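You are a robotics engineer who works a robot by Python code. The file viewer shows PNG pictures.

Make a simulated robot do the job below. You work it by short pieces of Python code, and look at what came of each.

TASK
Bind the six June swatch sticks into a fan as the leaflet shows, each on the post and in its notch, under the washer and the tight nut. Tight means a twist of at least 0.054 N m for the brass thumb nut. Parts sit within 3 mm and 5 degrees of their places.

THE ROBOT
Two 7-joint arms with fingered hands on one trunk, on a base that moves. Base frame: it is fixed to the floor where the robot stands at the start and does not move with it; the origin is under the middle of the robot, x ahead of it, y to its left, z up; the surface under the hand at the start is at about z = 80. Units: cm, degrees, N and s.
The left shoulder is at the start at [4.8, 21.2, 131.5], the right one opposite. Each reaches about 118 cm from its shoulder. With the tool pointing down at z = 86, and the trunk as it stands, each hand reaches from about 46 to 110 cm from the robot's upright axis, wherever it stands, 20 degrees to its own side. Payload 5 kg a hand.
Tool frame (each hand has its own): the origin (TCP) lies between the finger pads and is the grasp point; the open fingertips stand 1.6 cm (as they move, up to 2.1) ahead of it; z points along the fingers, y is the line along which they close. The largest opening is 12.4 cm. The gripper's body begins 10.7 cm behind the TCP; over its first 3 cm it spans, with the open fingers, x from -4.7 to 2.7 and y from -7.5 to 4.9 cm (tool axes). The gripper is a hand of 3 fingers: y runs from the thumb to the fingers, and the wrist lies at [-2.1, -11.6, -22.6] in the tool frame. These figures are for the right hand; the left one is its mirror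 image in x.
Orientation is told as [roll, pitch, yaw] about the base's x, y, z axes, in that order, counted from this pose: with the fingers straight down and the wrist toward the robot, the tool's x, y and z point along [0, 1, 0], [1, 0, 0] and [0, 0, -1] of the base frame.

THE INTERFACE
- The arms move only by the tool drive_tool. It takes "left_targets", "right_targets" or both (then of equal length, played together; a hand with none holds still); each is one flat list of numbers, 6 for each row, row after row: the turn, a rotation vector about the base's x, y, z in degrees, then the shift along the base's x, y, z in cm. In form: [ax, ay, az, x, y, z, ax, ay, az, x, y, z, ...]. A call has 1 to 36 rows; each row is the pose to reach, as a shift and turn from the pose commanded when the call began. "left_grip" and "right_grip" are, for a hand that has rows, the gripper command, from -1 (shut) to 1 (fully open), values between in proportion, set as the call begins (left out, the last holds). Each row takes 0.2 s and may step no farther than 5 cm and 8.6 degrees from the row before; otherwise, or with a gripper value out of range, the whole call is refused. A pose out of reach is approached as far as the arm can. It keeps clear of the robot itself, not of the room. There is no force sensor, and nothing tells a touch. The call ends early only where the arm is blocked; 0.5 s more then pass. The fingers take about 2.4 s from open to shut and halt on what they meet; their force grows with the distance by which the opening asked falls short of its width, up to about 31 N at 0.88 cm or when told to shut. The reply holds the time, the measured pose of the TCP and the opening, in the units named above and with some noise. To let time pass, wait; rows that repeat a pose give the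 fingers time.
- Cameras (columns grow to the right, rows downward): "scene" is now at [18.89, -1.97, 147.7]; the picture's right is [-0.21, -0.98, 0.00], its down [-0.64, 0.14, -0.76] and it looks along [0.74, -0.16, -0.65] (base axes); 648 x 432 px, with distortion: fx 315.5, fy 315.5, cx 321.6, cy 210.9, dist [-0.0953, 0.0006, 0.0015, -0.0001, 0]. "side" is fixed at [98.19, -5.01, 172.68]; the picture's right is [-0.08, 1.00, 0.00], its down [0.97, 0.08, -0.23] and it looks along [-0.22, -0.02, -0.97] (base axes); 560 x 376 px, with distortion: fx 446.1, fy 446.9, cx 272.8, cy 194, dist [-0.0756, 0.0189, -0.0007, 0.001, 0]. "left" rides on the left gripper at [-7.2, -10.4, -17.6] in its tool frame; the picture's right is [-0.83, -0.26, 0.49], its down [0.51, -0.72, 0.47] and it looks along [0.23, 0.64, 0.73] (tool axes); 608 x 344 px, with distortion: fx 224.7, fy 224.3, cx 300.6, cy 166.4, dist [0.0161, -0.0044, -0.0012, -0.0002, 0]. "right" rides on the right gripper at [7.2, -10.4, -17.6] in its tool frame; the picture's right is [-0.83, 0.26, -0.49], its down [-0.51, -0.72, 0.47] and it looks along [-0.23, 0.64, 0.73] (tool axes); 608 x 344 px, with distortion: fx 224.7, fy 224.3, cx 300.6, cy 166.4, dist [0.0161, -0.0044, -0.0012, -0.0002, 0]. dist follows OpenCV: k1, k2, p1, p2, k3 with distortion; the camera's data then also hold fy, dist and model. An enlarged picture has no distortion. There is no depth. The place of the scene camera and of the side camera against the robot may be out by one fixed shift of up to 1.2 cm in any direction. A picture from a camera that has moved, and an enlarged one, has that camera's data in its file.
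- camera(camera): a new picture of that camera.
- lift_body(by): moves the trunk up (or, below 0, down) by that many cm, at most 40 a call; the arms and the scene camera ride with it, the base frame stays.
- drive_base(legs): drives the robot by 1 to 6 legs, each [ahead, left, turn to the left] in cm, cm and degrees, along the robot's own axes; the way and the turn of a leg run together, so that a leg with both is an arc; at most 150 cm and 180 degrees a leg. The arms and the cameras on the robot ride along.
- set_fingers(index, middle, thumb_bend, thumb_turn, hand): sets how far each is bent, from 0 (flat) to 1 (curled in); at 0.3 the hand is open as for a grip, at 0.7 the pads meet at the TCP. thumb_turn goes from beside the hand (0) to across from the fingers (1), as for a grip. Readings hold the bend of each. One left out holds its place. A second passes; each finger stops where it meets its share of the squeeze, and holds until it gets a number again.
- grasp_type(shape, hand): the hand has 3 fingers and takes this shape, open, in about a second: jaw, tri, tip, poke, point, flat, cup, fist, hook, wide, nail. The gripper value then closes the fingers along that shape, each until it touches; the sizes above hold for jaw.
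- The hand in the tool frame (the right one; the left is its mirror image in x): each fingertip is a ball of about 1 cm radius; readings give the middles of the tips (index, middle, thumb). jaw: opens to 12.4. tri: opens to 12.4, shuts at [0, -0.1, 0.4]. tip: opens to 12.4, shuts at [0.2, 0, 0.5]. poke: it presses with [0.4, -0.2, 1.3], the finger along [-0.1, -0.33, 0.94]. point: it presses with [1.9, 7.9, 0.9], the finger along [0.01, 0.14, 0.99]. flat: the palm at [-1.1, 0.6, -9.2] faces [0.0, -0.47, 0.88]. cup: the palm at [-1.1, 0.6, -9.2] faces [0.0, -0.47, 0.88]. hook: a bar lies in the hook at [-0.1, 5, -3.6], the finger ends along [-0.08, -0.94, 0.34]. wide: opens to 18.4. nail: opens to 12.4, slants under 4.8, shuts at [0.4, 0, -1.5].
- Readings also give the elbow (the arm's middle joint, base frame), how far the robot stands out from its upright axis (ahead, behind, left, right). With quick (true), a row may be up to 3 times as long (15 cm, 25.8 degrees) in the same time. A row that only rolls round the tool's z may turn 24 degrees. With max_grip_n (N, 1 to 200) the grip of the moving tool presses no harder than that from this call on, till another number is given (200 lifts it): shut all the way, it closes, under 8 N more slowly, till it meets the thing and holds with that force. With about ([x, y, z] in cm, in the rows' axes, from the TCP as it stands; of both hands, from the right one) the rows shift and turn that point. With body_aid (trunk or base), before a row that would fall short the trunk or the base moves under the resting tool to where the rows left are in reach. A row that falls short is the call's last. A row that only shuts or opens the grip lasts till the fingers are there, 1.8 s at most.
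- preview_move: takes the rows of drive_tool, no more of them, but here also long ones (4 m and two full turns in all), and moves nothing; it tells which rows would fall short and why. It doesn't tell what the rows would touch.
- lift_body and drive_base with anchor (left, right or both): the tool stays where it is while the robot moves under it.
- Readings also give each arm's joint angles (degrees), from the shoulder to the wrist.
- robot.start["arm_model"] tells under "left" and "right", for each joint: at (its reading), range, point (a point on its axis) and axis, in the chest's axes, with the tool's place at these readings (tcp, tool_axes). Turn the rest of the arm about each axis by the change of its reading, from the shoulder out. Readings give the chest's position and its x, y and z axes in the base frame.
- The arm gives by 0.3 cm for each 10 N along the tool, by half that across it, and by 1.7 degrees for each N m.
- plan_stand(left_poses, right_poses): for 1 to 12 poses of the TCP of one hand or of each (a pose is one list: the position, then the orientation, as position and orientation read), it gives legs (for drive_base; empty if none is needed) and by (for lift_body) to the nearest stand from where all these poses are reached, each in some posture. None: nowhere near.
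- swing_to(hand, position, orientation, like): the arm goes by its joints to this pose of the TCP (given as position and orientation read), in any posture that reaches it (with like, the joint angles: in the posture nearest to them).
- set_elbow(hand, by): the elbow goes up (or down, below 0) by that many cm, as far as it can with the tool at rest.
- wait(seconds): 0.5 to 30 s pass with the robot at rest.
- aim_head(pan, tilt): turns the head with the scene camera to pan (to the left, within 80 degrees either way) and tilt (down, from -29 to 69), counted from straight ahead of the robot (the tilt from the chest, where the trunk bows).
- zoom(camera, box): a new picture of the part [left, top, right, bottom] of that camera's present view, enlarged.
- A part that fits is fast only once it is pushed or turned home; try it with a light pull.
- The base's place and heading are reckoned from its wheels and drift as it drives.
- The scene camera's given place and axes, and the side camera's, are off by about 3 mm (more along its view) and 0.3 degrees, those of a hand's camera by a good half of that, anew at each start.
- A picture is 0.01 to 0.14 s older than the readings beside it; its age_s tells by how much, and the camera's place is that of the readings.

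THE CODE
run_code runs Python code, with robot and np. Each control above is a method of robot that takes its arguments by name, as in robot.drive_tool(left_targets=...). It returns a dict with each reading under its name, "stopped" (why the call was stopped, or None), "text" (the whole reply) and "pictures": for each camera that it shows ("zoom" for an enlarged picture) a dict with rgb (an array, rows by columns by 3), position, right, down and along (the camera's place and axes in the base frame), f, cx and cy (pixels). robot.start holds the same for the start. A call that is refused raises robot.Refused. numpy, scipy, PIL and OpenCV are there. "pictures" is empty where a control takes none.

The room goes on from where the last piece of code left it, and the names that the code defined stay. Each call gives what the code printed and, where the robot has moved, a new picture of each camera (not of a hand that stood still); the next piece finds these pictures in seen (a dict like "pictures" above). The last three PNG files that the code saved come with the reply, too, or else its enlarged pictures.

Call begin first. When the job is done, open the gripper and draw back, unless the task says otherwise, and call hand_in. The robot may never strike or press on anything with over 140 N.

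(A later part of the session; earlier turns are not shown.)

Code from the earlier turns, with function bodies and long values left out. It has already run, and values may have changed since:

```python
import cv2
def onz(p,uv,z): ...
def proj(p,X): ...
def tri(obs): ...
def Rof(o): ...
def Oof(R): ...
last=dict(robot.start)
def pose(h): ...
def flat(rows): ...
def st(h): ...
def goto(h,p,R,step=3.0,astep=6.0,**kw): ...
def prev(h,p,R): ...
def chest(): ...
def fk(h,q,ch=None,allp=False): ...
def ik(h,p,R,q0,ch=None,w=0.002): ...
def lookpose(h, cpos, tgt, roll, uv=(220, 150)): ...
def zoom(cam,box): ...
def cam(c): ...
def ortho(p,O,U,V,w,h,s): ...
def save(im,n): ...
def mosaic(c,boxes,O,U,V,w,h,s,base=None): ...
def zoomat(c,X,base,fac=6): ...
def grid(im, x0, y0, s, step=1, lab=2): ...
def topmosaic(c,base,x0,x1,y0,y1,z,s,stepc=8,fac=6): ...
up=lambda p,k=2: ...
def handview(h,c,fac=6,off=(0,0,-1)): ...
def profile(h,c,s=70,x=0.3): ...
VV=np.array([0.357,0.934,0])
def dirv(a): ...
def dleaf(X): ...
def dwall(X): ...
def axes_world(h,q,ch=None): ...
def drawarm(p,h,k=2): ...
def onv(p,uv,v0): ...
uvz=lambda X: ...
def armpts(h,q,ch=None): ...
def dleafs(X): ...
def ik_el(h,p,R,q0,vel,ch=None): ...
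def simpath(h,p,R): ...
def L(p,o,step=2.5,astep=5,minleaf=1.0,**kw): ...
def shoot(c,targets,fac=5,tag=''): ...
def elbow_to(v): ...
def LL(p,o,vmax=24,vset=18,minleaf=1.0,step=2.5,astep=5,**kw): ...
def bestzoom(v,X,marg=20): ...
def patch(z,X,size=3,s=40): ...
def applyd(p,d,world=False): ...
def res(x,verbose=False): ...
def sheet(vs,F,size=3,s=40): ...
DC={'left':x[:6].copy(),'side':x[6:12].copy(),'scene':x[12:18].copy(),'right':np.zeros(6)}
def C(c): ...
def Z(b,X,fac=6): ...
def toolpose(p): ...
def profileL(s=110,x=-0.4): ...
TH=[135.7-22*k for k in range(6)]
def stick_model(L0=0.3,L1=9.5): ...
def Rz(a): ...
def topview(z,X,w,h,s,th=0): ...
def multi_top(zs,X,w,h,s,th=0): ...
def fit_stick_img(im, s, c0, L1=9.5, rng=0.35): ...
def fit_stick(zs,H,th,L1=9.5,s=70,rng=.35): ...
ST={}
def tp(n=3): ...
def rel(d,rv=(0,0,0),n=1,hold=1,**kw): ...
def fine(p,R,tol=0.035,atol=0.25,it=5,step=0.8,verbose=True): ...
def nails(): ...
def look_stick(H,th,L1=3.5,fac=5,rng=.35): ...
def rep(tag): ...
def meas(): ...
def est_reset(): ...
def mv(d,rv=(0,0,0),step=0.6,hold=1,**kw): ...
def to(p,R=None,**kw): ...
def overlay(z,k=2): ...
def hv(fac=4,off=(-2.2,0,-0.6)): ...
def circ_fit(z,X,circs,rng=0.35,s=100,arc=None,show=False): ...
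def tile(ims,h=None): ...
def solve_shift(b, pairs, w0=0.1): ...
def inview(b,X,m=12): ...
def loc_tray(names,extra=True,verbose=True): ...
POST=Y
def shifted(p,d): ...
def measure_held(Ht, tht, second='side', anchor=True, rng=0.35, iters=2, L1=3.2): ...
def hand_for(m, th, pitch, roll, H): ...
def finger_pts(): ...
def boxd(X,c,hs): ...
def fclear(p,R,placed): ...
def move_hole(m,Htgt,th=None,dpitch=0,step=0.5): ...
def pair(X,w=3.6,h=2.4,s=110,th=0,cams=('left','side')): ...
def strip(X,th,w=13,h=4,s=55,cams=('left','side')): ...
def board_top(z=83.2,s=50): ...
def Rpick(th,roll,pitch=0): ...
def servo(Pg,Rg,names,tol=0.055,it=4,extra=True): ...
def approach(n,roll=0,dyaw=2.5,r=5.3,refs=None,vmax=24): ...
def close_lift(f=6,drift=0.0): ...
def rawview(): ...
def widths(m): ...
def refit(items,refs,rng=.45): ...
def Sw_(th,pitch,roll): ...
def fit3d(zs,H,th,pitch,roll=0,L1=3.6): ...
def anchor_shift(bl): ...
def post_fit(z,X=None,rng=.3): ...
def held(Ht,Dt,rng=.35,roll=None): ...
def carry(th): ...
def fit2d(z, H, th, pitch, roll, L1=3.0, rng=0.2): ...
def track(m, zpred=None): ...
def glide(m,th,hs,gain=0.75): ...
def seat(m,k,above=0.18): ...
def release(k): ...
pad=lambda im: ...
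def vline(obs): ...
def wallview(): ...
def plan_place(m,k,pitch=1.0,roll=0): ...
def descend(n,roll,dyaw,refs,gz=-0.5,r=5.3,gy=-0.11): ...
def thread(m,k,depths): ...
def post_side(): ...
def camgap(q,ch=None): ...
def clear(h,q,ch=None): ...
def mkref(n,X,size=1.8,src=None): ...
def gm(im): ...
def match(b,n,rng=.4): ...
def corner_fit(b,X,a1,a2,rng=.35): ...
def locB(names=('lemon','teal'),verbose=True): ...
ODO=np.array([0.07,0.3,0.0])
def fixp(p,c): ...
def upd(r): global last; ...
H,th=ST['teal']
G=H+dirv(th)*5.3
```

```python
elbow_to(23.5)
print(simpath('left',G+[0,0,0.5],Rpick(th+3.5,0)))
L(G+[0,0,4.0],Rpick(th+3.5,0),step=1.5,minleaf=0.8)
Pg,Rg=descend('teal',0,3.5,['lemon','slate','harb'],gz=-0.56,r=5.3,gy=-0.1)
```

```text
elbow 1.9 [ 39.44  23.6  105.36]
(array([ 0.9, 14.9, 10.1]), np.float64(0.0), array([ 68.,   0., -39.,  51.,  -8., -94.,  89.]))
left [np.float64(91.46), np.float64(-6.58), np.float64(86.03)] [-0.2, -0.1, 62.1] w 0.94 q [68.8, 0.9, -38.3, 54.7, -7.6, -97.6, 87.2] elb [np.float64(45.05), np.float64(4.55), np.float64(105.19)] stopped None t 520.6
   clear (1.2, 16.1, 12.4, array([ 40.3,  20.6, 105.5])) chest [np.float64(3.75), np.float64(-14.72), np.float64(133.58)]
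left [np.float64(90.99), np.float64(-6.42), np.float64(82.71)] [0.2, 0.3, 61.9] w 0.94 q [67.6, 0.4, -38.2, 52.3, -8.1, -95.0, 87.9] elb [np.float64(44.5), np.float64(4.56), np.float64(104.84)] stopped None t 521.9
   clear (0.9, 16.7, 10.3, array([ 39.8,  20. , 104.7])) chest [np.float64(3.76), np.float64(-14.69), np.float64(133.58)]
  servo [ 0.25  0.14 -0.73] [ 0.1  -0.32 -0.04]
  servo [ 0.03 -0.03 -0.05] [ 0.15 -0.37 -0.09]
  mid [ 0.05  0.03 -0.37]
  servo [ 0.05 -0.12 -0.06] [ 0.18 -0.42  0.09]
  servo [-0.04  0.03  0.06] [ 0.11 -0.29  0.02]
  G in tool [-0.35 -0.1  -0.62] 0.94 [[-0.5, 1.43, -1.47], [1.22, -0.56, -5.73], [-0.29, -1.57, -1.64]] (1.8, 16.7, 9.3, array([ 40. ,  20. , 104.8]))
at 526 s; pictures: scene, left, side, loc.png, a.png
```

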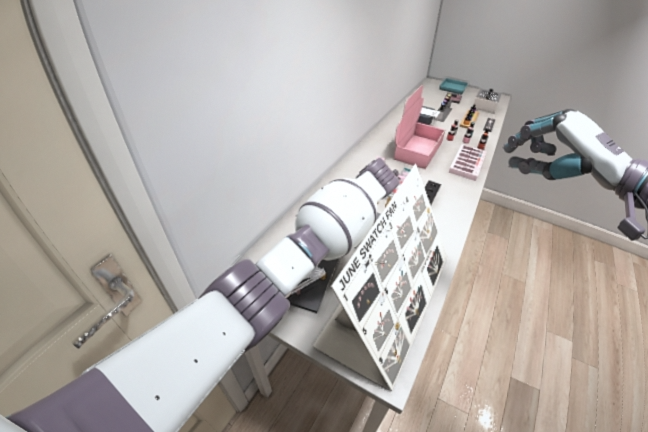

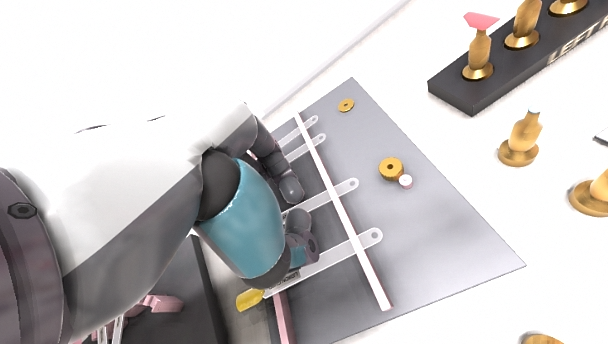

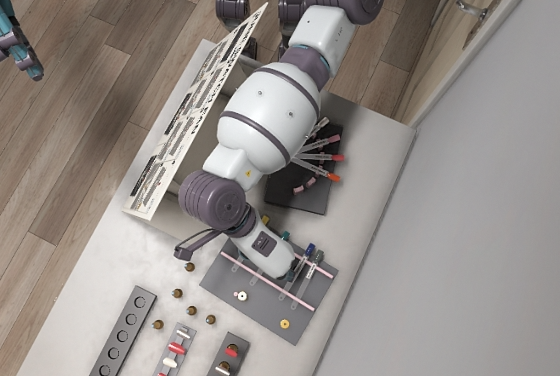

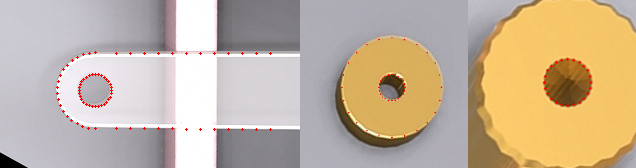

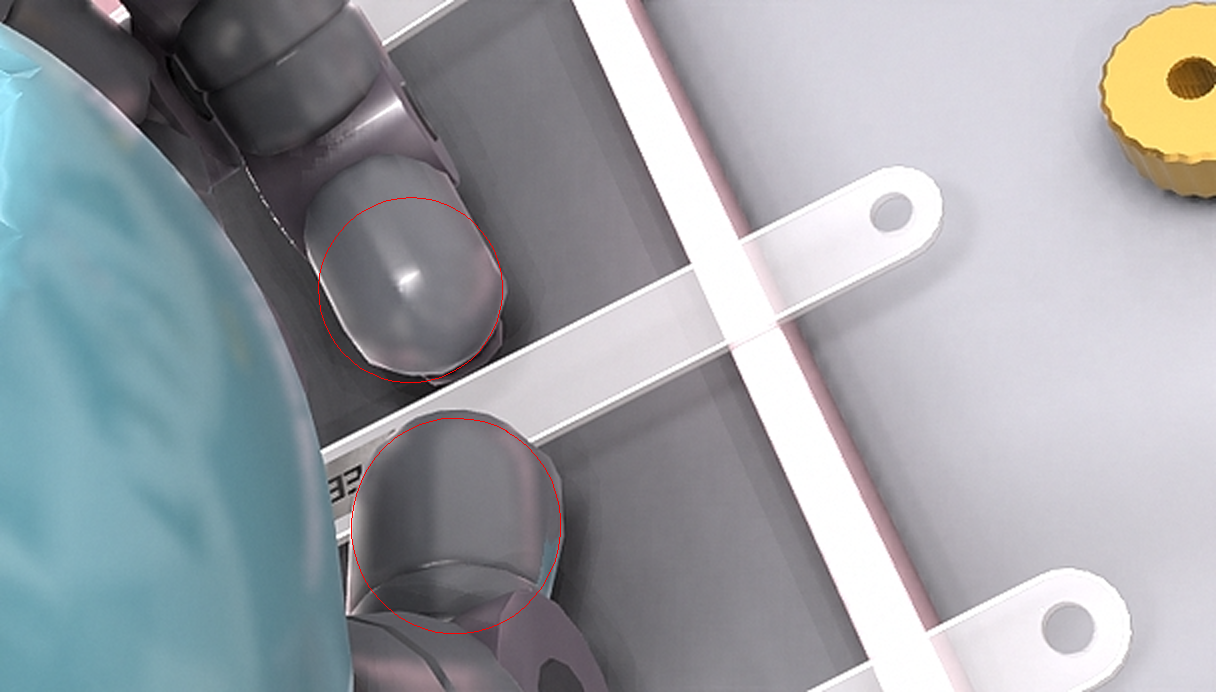

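```python
close_lift(5,0.6);print(clear('left',last['left_joint angles']))
```

```text
0.39 [[-0.55, 1.15, -1.54], [1.12, -0.42, -6.83], [-0.27, -1.29, -1.6]]
0.18 [[-0.63, 1.05, -1.39], [1.15, -0.35, -6.85], [-0.27, -1.19, -1.63]]
(1.7, 16.1, 10.5, array([ 40. ,  20.6, 105. ]))
at 529 s; pictures: scene, left, side, a.png
```

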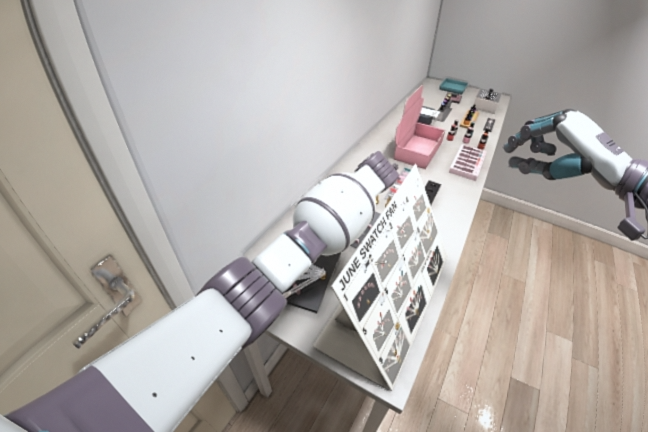

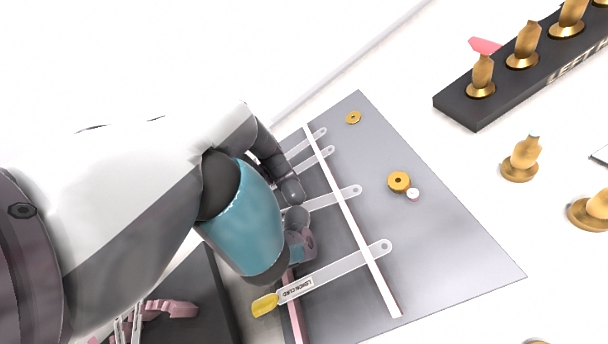

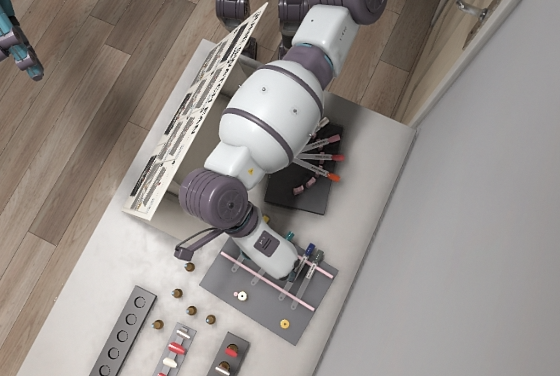

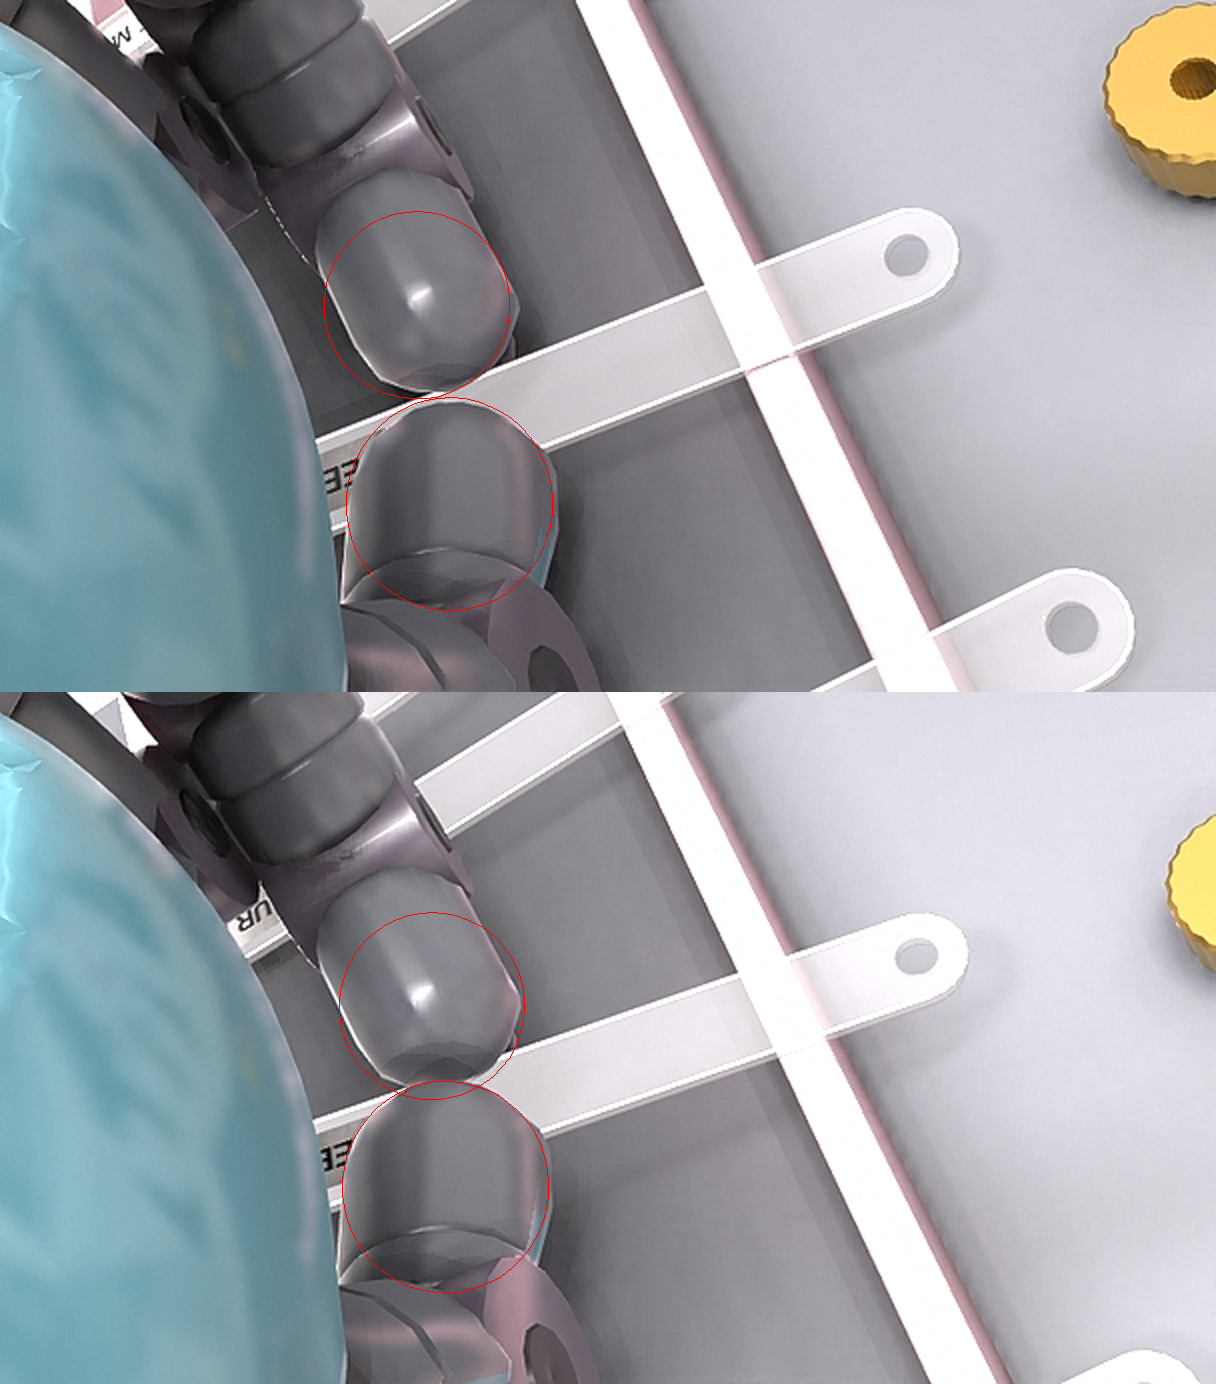

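```python
def held_tray(Ht,Dt,refs,rng=.5):
    bl,bs=C('left'),C('side');P0,R=toolpose(bl);P=loc_tray(refs,verbose=False)[0];d=P-P0;H=P+R@Ht;D=R@Dt
    zl=shifted(Z(bl,H+D*1.3,6),d);zs=Z(bs,H+D*1.3,6);th=np.degrees(np.arctan2(D[1],D[0]));pit=np.degrees(np.arcsin(D[2]))
    fits=[fit_stick([z],H,th,1.5,rng=rng) for z in(zl,zs)];H1,rs=tri([(z,proj(z,f[0])[0]) for z,f in zip((zl,zs),fits)])
    g=P+R@np.array([-0.43,-0.1,-0.65]);D1=(g-H1)/np.linalg.norm(g-H1)
    c=[fit3d([zl,zs],H1,np.degrees(np.arctan2(D1[1],D1[0])),np.degrees(np.arcsin(D1[2]))),fit3d([zl,zs],H,th,pit)]
    x,sc,ims=max(c,key=lambda t:t[1]);H=x[:3];D=Sw_(*x[3:])[:,0];save(tile(ims,264),'fit.png')
    print('  hole',H,'dir %.1f pitch %.1f roll %.1f sc %.0f'%(x[3],x[4],x[5],sc),'shift',d,'tool',R.T@(H-P),R.T@D)
    return dict(H=H,D=D,P=P,R=R,Ht=R.T@(H-P),Dt=R.T@D,roll=x[5],sc=sc,pitch=x[4],th=x[3])
m=held_tray(np.array([-5.6,-0.9,0.05]),np.array([.98,0.15,-0.14]),['lemon'])
```

```text
  hole [95.68 -8.92 82.95] dir 145.4 pitch 8.3 roll 2.9 sc 78 shift [-0.15 -0.11 -0.02] tool [-5.31 -0.52  0.03] [ 0.98  0.11 -0.14]
at 529 s; pictures: loc.png, fit.png
```

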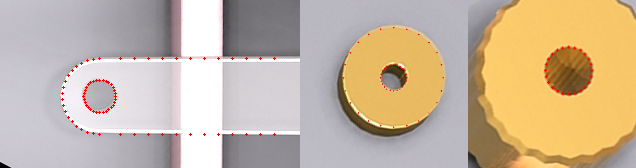

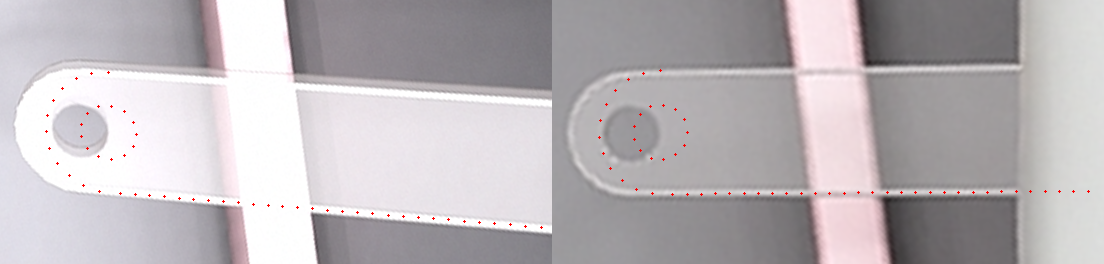

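```python
bl,bs=C('left'),C('side');P0,R=toolpose(bl);d=m['P']-P0
H0=m['H']-m['D']*0.28
zl=shifted(Z(bl,H0+m['D']*1.3,6),d);zs=Z(bs,H0+m['D']*1.3,6)
res=[fit3d([zl,zs],H0+[0,0,dz],144,8,r) for r in(-25,-12,0,12,25) for dz in (0,0.2)]
for x,sc,_ in res: print(x.round(2),round(sc))
x,sc,ims=max(res,key=lambda t:t[1]);save(tile(ims,264),'fit.png');print(R.T@(x[:3]-m['P']),R.T@Sw_(*x[3:])[:,0])
```

```text
[ 95.86  -9.04  82.9  145.57   8.48   3.59] 96
[ 95.87  -9.04  82.9  145.6    8.57   3.6 ] 96
[ 95.87  -9.04  82.91 145.56   8.43   3.67] 96
[ 95.86  -9.04  82.91 145.55   8.43   3.57] 96
[ 95.86  -9.04  82.91 145.5    8.35   3.6 ] 96
[ 95.86  -9.04  82.91 145.53   8.42   3.58] 96
[ 95.86  -9.04  82.91 145.54   8.44   3.57] 96
[ 95.86  -9.04  82.91 145.55   8.46   3.63] 96
[ 95.86  -9.04  82.9  145.56   8.46   3.62] 96
[ 95.86  -9.04  82.91 145.48   8.31   3.68] 96
[-5.52 -0.54  0.07] [ 0.98  0.11 -0.14]
at 529 s; pictures: fit.png
```

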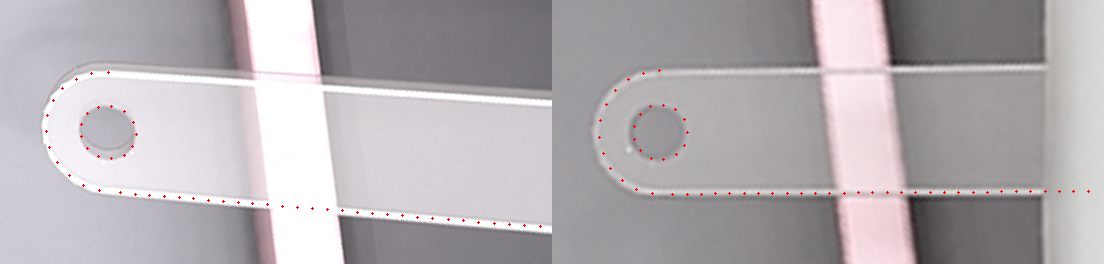

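```python
upd(robot.wait(seconds=1.5));print(last['left_width'],last['left_fingertips'])
assert last['left_width']>0.1
carry(TH[4]+7);print(last['left_width'],last['left_fingertips'])
save(overlay(hv()),'a.png')
```

```text
0.18 [[-0.63, 1.05, -1.39], [1.15, -0.35, -6.85], [-0.27, -1.19, -1.63]]
   elbow -3.8 [ 33.62  26.61 100.93]
Traceback (most recent call last):
  File "code117", line 3, in <module>
    carry(TH[4]+7);print(last['left_width'],last['left_fingertips'])
    ~~~~~^^^^^^^^^
  File "code69", line 49, in carry
    LL([81,0,90],[0,0,38],step=2,astep=4)
    ~~^^^^^^^^^^^^^^^^^^^^^^^^^^^^^^^^^^^
  File "code22", line 14, in LL
    assert m[0]>=minleaf and m[1]>1.5 and m[2]>1.5 and e<0.5,(m,e,q)
           ^^^^^^^^^^^^^^^^^^^^^^^^^^^^^^^^^^^^^^^^^^^^^^^^^
AssertionError: (array([5.6, 5.3, 1.2]), np.float64(0.0), array([  56.,   19.,  -37.,   92.,    2., -100.,   67.]))
at 535 s; pictures: scene, left, side
```

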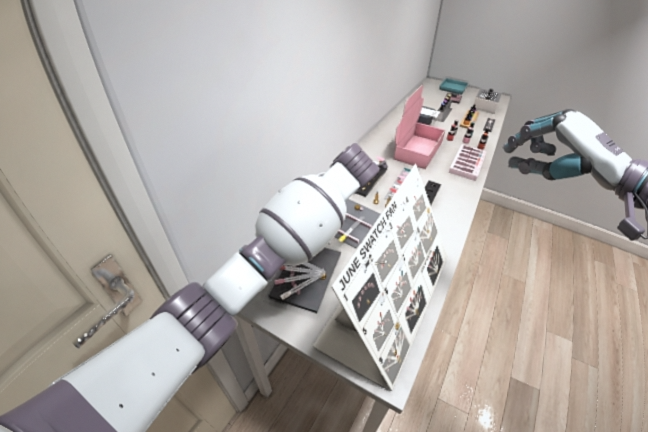

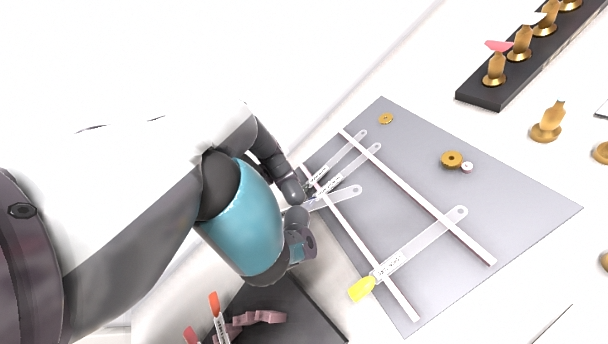

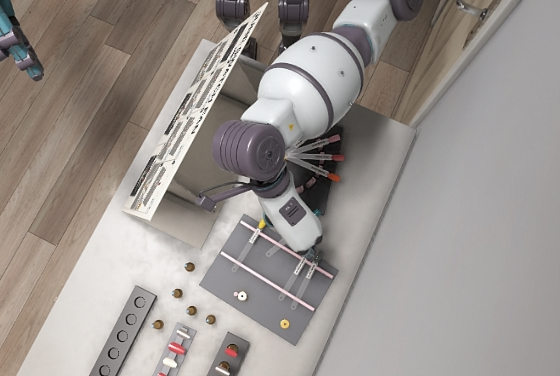

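```python
st('left');elbow_to(18);
if np.array(last['left_elbow'])@VV>21: elbow_to(17)
print(clear('left',last['left_joint angles']))
Rr=Rof([0,0,TH[4]+7-90]);tp=POST+[0,0,3.2]-Rr@np.array([-5.7,-0.3,-0.7]);print(tp,Oof(Rr))
print(simpath('left',[81,0,90],Rof([0,0,38])),simpath('left',tp,Rr))
```

```text
left [np.float64(86.7), np.float64(-2.22), np.float64(88.23)] [0.1, -0.1, 50.2] w 0.18 q [61.6, 10.4, -37.8, 75.6, -3.9, -100.0, 75.6] elb [np.float64(40.91), np.float64(12.85), np.float64(100.93)] stopped None t 535.2
   elbow -3.5 [33.76 19.72 97.99]
(3.1, 16.7, 10.4, array([33.7, 20. , 97.9]))
[72.69 -0.23 87.43] [  0.    0.  -35.3]
(array([ 4.1, 13.4,  8.8]), np.float64(0.0), array([ 50.,   8., -24.,  92., -12., -99.,  54.])) (array([ 4.2,  1. , -0.8]), np.float64(0.0), array([ 43.,  28., -25., 103.,  41., -76.,  -4.]))
at 536 s; pictures: scene, side
```

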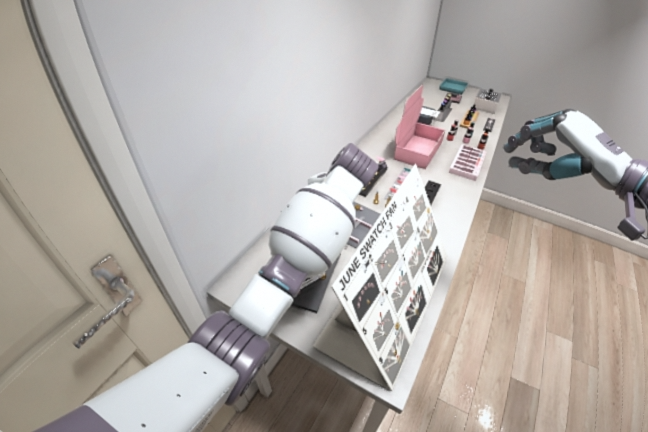

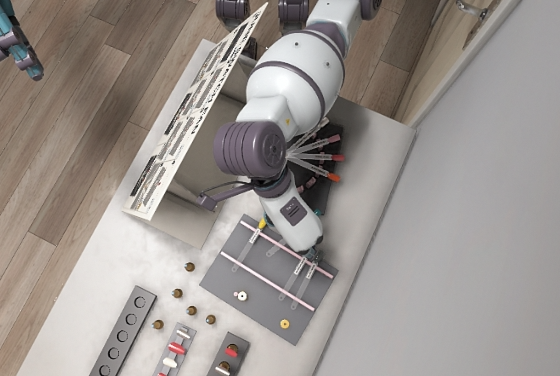

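```python
LL([81,0,90],[0,0,38],step=2,astep=4,vmax=22,vset=17)
LL(tp+[0,0,0.5],Rr,step=2,astep=4,vmax=22,vset=17);upd(robot.wait(seconds=0.5))
print(last['left_width'],last['left_fingertips'])
save(overlay(hv()),'a.png')
bs=C('side');bc=C('scene')
save(np.hstack([up(Z(bs,POST,5),1),cv2.resize(up(Z(bc,POST,5),1),(564,376))]),'b.png')
```

```text
left [np.float64(81.0), np.float64(0.04), np.float64(90.07)] [0.1, -0.4, 37.7] w 0.14 q [49.8, 9.2, -24.6, 92.4, -11.1, -99.0, 54.8] elb [np.float64(33.88), np.float64(12.7), np.float64(94.82)] stopped None t 537.7
   clear (5.4, 12.8, 8.1, array([27.3, 23.9, 94.6])) chest [np.float64(3.79), np.float64(-14.68), np.float64(133.49)]
   elbow -1.7 [27.77 18.9  93.31]
   elbow -2.1 [24.18 20.18 91.74]
   elbow -2.1 [21.54 20.81 90.57]
   elbow -1.8 [20.02 19.74 89.67]
left [np.float64(72.57), np.float64(-0.04), np.float64(87.8)] [0.6, -0.1, -35.5] w 0.04 q [38.1, 13.9, -10.1, 103.3, 31.0, -85.4, -17.9] elb [np.float64(25.51), np.float64(17.37), np.float64(90.72)] stopped None t 548.1
   clear (10.4, 7.3, 5.6, array([17.7, 25.4, 90.7])) chest [np.float64(3.68), np.float64(-14.63), np.float64(133.58)]
0.04 [[-0.62, 1.07, -1.4], [1.15, -0.35, -6.85], [-0.1, -1.14, -1.62]]
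Traceback (most recent call last):
  File "code119", line 6, in <module>
    save(np.hstack([up(Z(bs,POST,5),1),cv2.resize(up(Z(bc,POST,5),1),(564,376))]),'b.png')
         ~~~~~~~~~^^^^^^^^^^^^^^^^^^^^^^^^^^^^^^^^^^^^^^^^^^^^^^^^^^^^^^^^^^^^^^^
ValueError: all the input array dimensions except for the concatenation axis must match exactly, but along dimension 0, the array at index 0 has size 375 and the array at index 1 has size 376
at 549 s; pictures: scene, left, side, a.png
```

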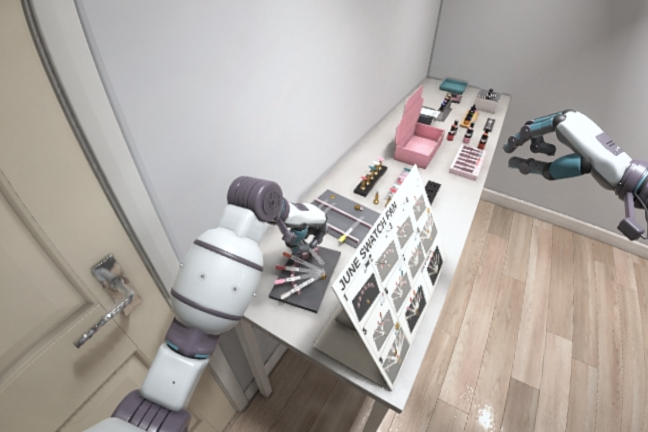

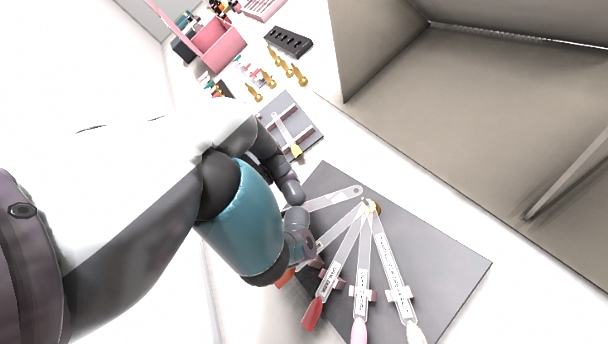

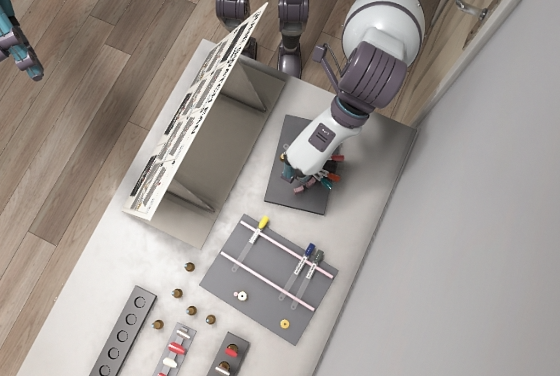

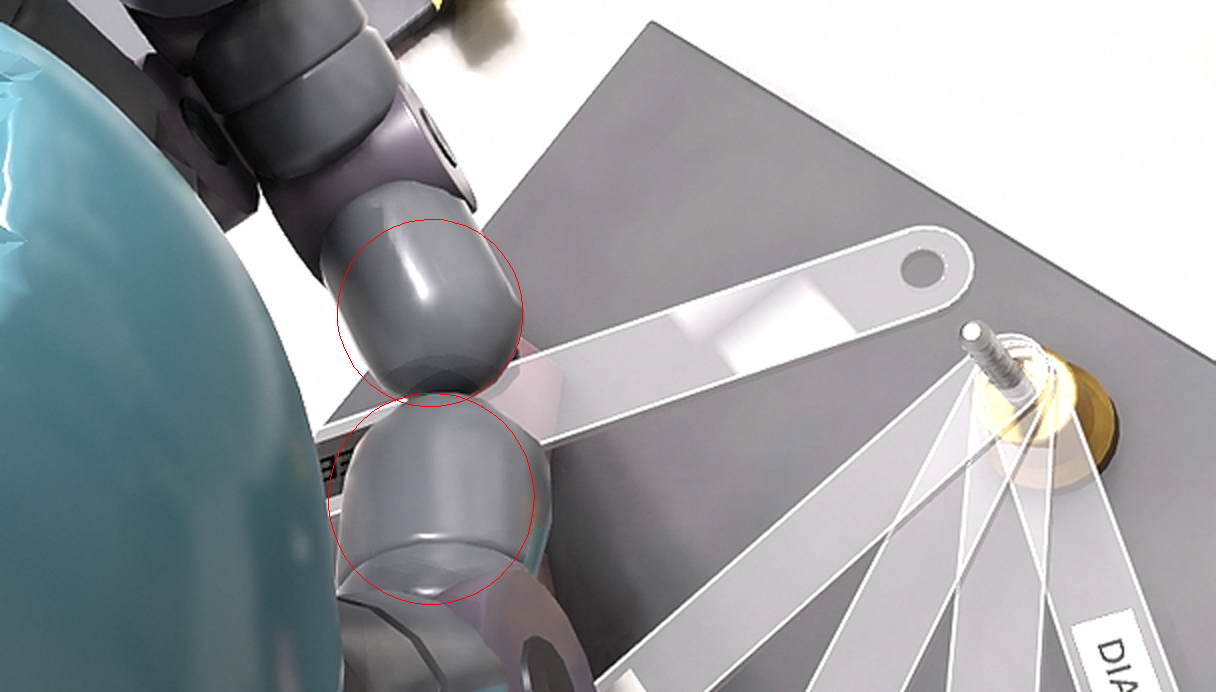

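```python
bs=C('side');bc=C('scene')
save(np.hstack([cv2.resize(up(Z(bs,POST,6),1),(560,376)),cv2.resize(up(Z(bc,POST,6),1),(564,376))]),'b.png')
m=held(np.array([-5.52,-0.54,0.07]),np.array([.98,0.11,-0.14]),rng=.4)
```

```text
hole-post [-0.46  0.23  2.8 ] dir 49.1 pitch 11.2 roll 2.6 sc 83 psc 119 shift [-0.16 -0.2  -0.03] tool [-5.57 -0.65  0.03] [ 0.98  0.1  -0.18]
at 549 s; pictures: b.png, fit.png
```

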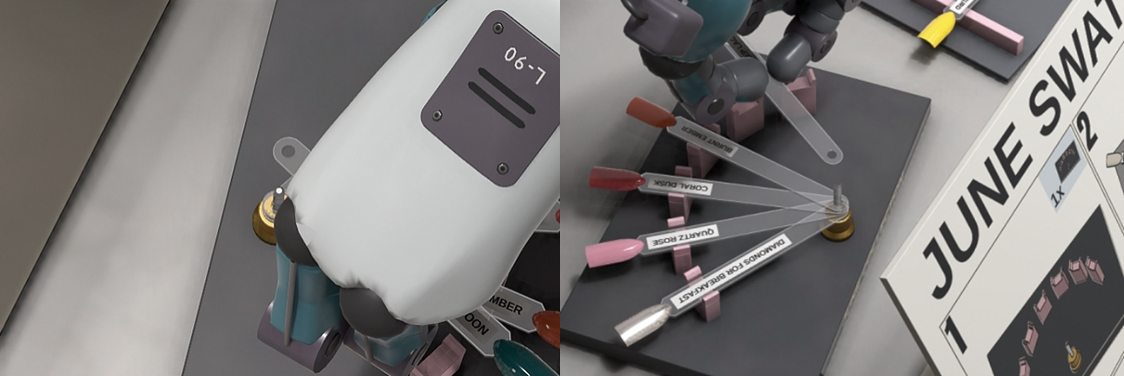

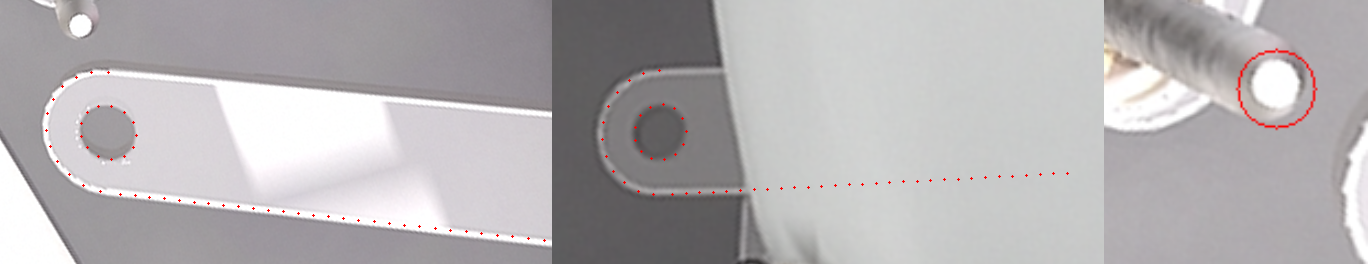

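```python
k=4
m['Dt']=np.array([0.983,0.105,-0.155]);m['Dt']/=np.linalg.norm(m['Dt'])
m0=m;m=plan_place(m,k);print(last['left_width'],last['left_fingertips'])
bs=C('side');bc=C('scene')
save(np.hstack([cv2.resize(up(Z(bs,POST,6),1),(560,376)),cv2.resize(up(Z(bc,POST,6),1),(564,376))]),'b.png')
```

```text
0.2 [ -7.87   0.84 -36.26] (array([3.99, 2.11, 0.55, 0.39, 1.14, 0.16]), array([3.44, 1.75, 0.88, 0.05]))
0.4 [ -7.87   0.84 -36.26] (array([4.08, 2.25, 0.74, 0.57, 1.2 , 0.21]), array([3.54, 1.91, 1.08, 0.24]))
0.6 [ -7.87   0.84 -36.26] (array([4.18, 2.38, 0.94, 0.75, 1.3 , 0.31]), array([3.64, 2.07, 1.28, 0.41]))
left [np.float64(72.92), np.float64(-0.88), np.float64(86.5)] [-7.9, 0.6, -36.4] w 0.06 q [39.6, 12.6, -7.7, 97.7, 37.5, -86.7, -18.6] elb [np.float64(26.91), np.float64(16.37), np.float64(91.02)] stopped None t 550.1
   clear (12.5, 5.4, 5.7, array([19.2, 24.9, 91.1])) chest [np.float64(3.7), np.float64(-14.72), np.float64(133.56)]
  hole-post [-0.04 -0.4   2.24] dir 47.3 pitch 1.0 roll -0.5 sc 68 psc 107 shift [-0.07 -0.13  0.01] tool [-5.55 -0.54  0.16] [ 0.98  0.11 -0.15]
0.06 [[-0.62, 1.07, -1.4], [1.15, -0.35, -6.85], [-0.1, -1.14, -1.62]]
at 551 s; pictures: scene, left, side, fit.png, b.png
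```

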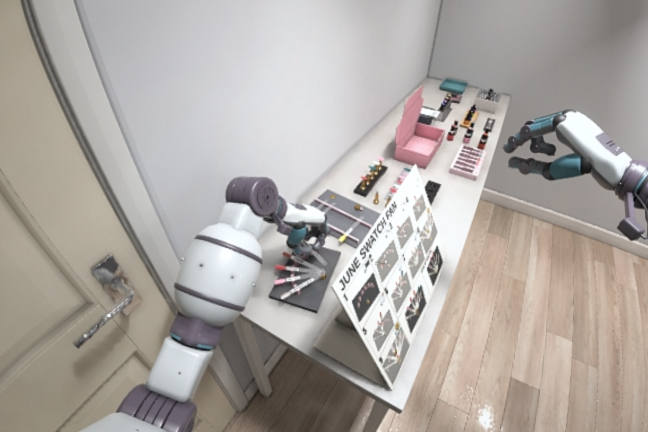

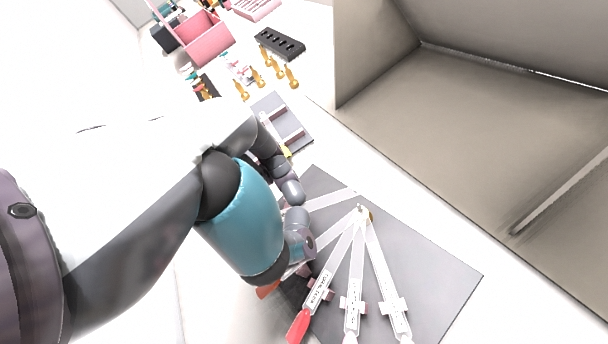

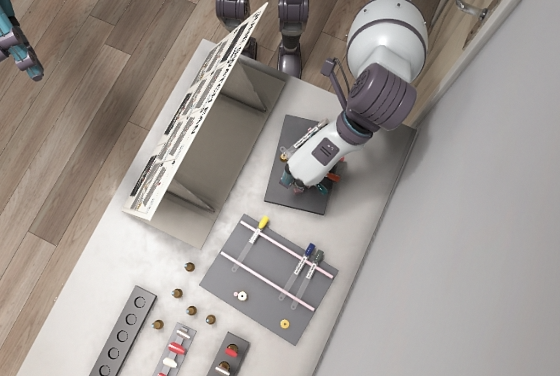

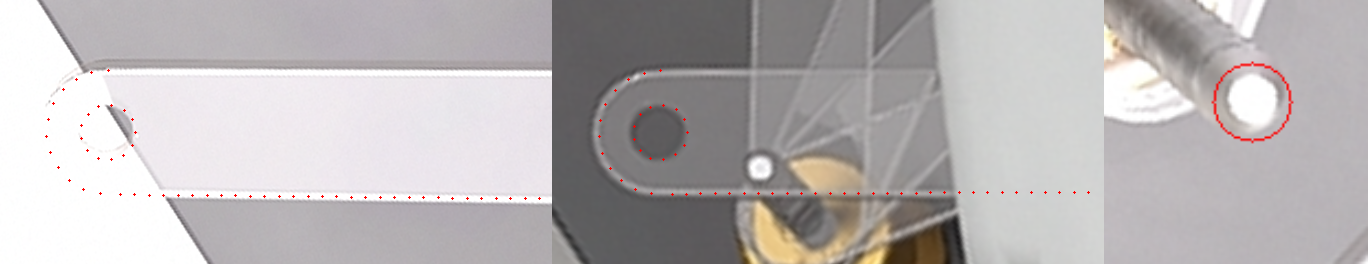

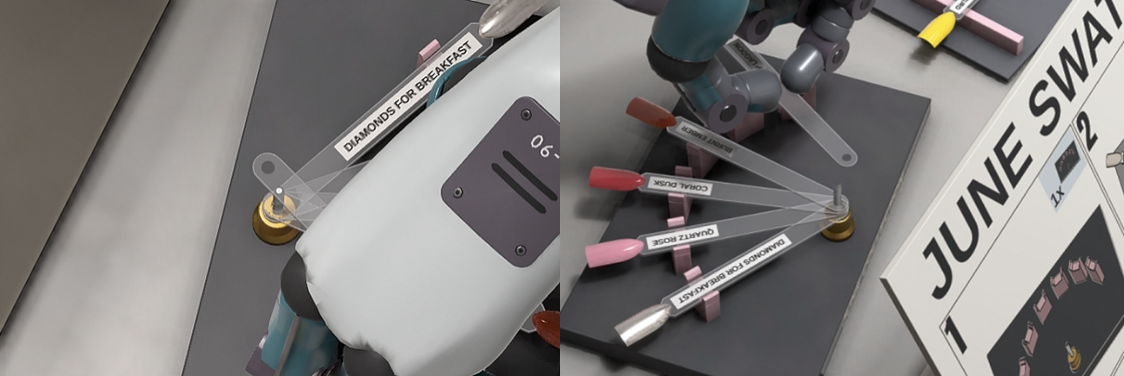

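```python
m['Ht']=np.array([-5.55,-0.57,0.09])
m=glide(m,TH[k],[1.6,1.15])
m2=held(m['Ht'],m['Dt'],rng=.2)
```

```text
hole-post [-0.03 -0.05  1.58] dir 47.3 slip [ 0.18  0.01 -0.03] sc 58 38
  CHECK: slip
  hole-post [0.15 0.14 1.59] dir 47.3 pitch 0.3 roll 0.8 sc 77 psc 132 shift [-0.25 -0.07 -0.07] tool [-5.32 -0.6  -0.01] [ 0.98  0.11 -0.15]
at 552 s; pictures: scene, left, side, fit.png
```

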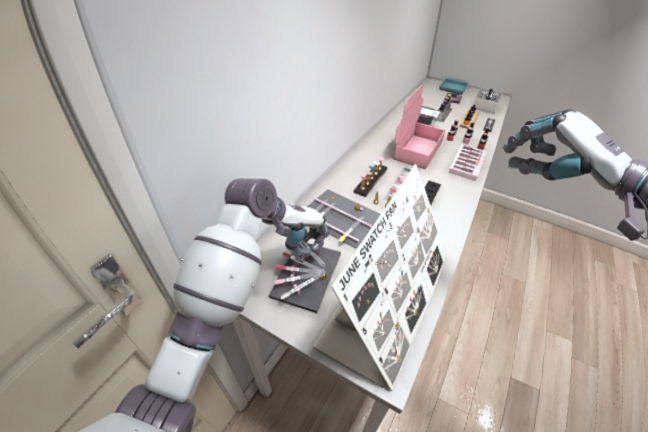

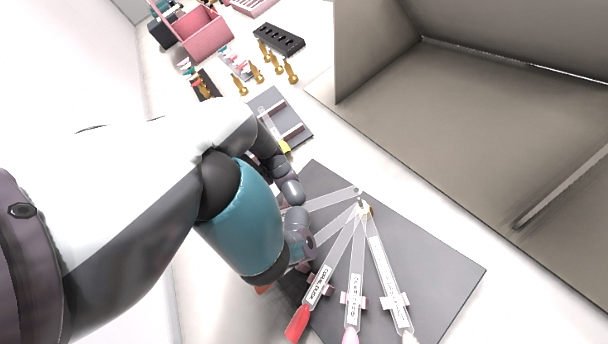

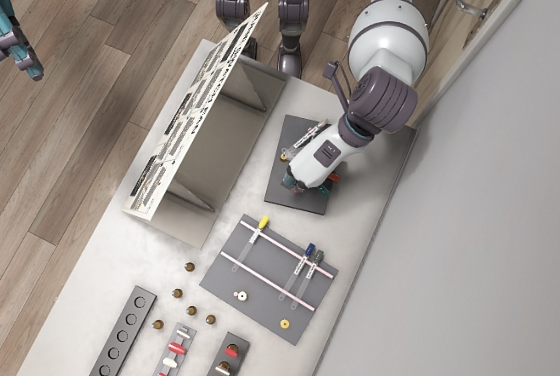

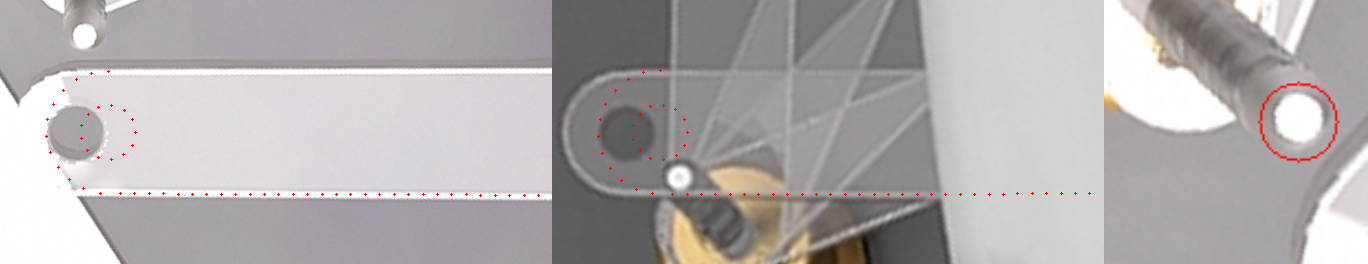

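```python
ODO=ODO+np.array([-0.16,-0.13,0]);upd(robot.wait(seconds=0.5))
def hole3(Ht,r=0.228,rng=.25,cams=('left','side')):
    bl=C('left');P,R=toolpose(bl);d,psc,po=anchor_shift(bl);P=P+d;H=P+R@Ht;obs=[];ims=[]
    for c in cams:
        z=shifted(Z(bl,H-d),d) if c=='left' else Z(C(c),H)
        Y,sc,o=circ_fit(z,H,[(r,1)],rng=rng);obs.append((z,proj(z,Y)[0]));ims.append(o)
    X,rs=tri(obs);save(tile(ims+[po],260),'fit.png');print('  hole-post',X-POST,rs,'tool',R.T@(X-P),'shift',d,round(psc));return X,P,R
X,P,R=hole3(np.array([-5.55,-0.57,0.09]));post_side()
```

```text
hole-post [-0.01 -0.1   1.64] [0.01 0.01] tool [-5.62 -0.57 -0.01] shift [-0.09  0.05 -0.05] 113
  post in side view [0.   0.02 0.  ] 175
at 552 s; pictures: scene, side, fit.png
```

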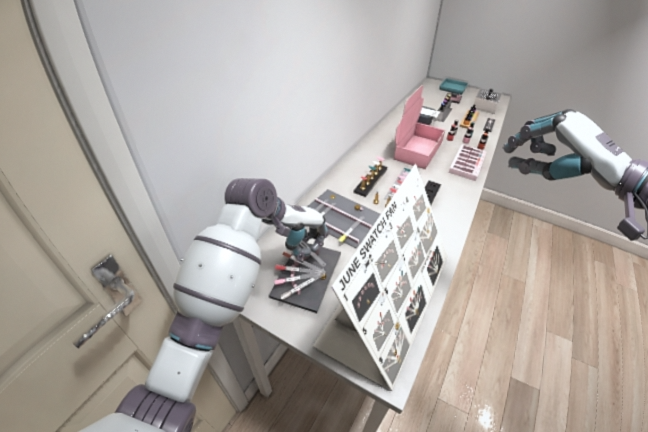

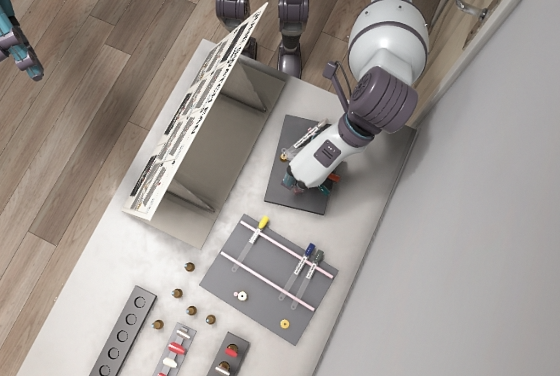

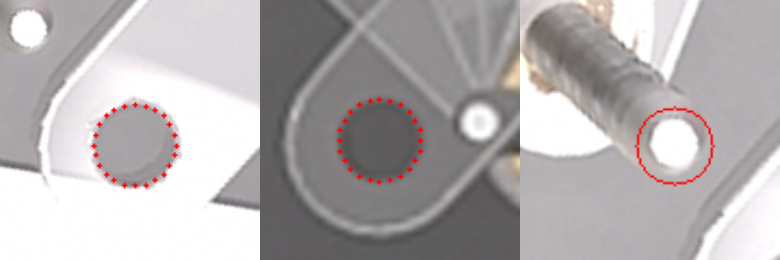

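```python
m['Ht']=np.array([-5.59,-0.58,0.02]);m['H']=X.copy();m['P']=X-R@m['Ht'];m['R']=R
m=glide(m,TH[k],[1.15,0.8,0.55]);X,P,R=hole3(m['Ht'],rng=.15)
```

```text
hole-post [0.01 0.08 1.17] dir 47.7 slip [ 0.23  0.05 -0.03] sc 53 38
  CHECK: slip
  hole-post [-0.01  0.06  1.11] [0. 0.] tool [-5.61 -0.53  0.06] shift [-0.01  0.05 -0.02] 42
at 553 s; pictures: scene, left, side, fit.png
```

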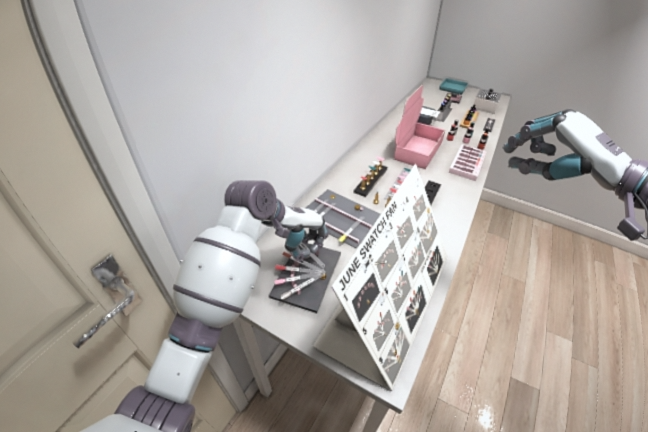

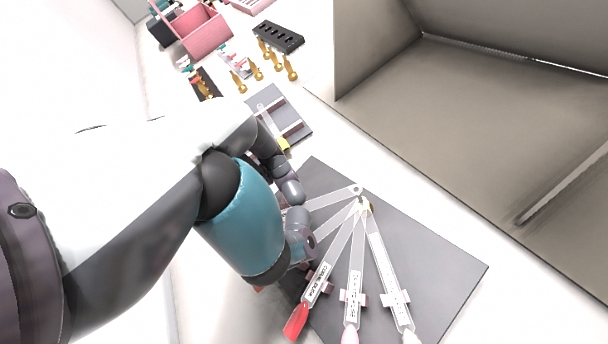

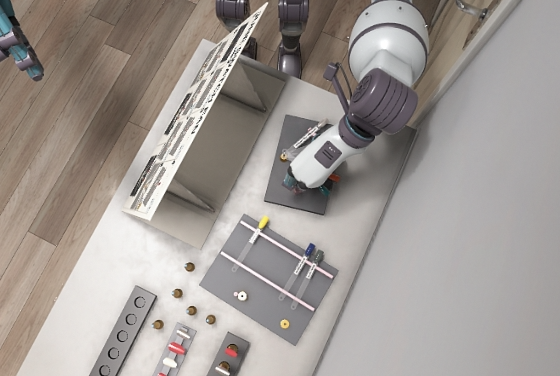

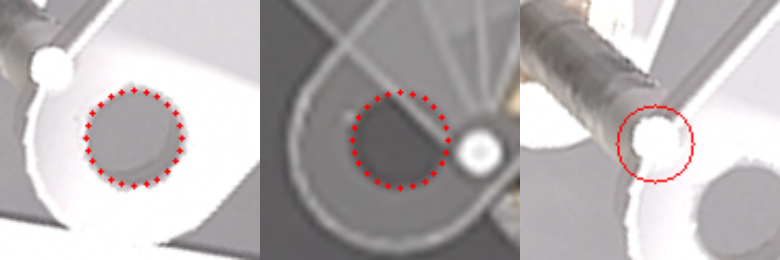

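```python
def track(m,zpred=None):
    bl,bs=C('left'),C('side');P,R=toolpose(bl);P2,_=pose('left');H0=P+R@m['Ht'];D=R@m['Dt'];th=np.degrees(np.arctan2(D[1],D[0]));pit=np.degrees(np.arcsin(D[2]))
    Hl,s1,i1=circ_fit(Z(bl,H0),H0,[(0.228,1)],rng=.2);slip=R.T@(Hl-H0)
    H=(P+P2)/2+R@m['Ht']
    if zpred is not None: H[2]=0.6*zpred+0.4*H[2]
    Hs,ts,s2,i2=fit2d(Z(bs,H+D*1.3),H,th,pit,m['roll'],rng=.24,L1=2.0);save(np.hstack([cv2.resize(i1,(264,264)),i2]),'fit.png')
    print('  hole-post',Hs-POST,'dir %.1f'%ts,'slip',slip,'sc %.2f %.0f'%(s1,s2))
    o=dict(m);o.update(H=Hs,D=Sw_(ts,pit,0)[:,0],P=Hs-R@m['Ht'],R=R,th=ts,slip=slip);return o
m['Ht']=np.array([-5.6,-0.56,0.03])
m=glide(m,TH[k],[0.8,0.55,0.36])
```

```text
hole-post [ 0.01 -0.02  0.8 ] dir 47.8 slip [-0.01  0.01  0.  ] sc 0.99 36
  hole-post [ 0.01 -0.01  0.55] dir 48.1 slip [-0.01  0.02  0.  ] sc 0.99 35
  hole-post [ 0.01 -0.02  0.39] dir 47.9 slip [-0.01  0.02  0.  ] sc 0.86 35
at 555 s; pictures: scene, left, side, fit.png
```

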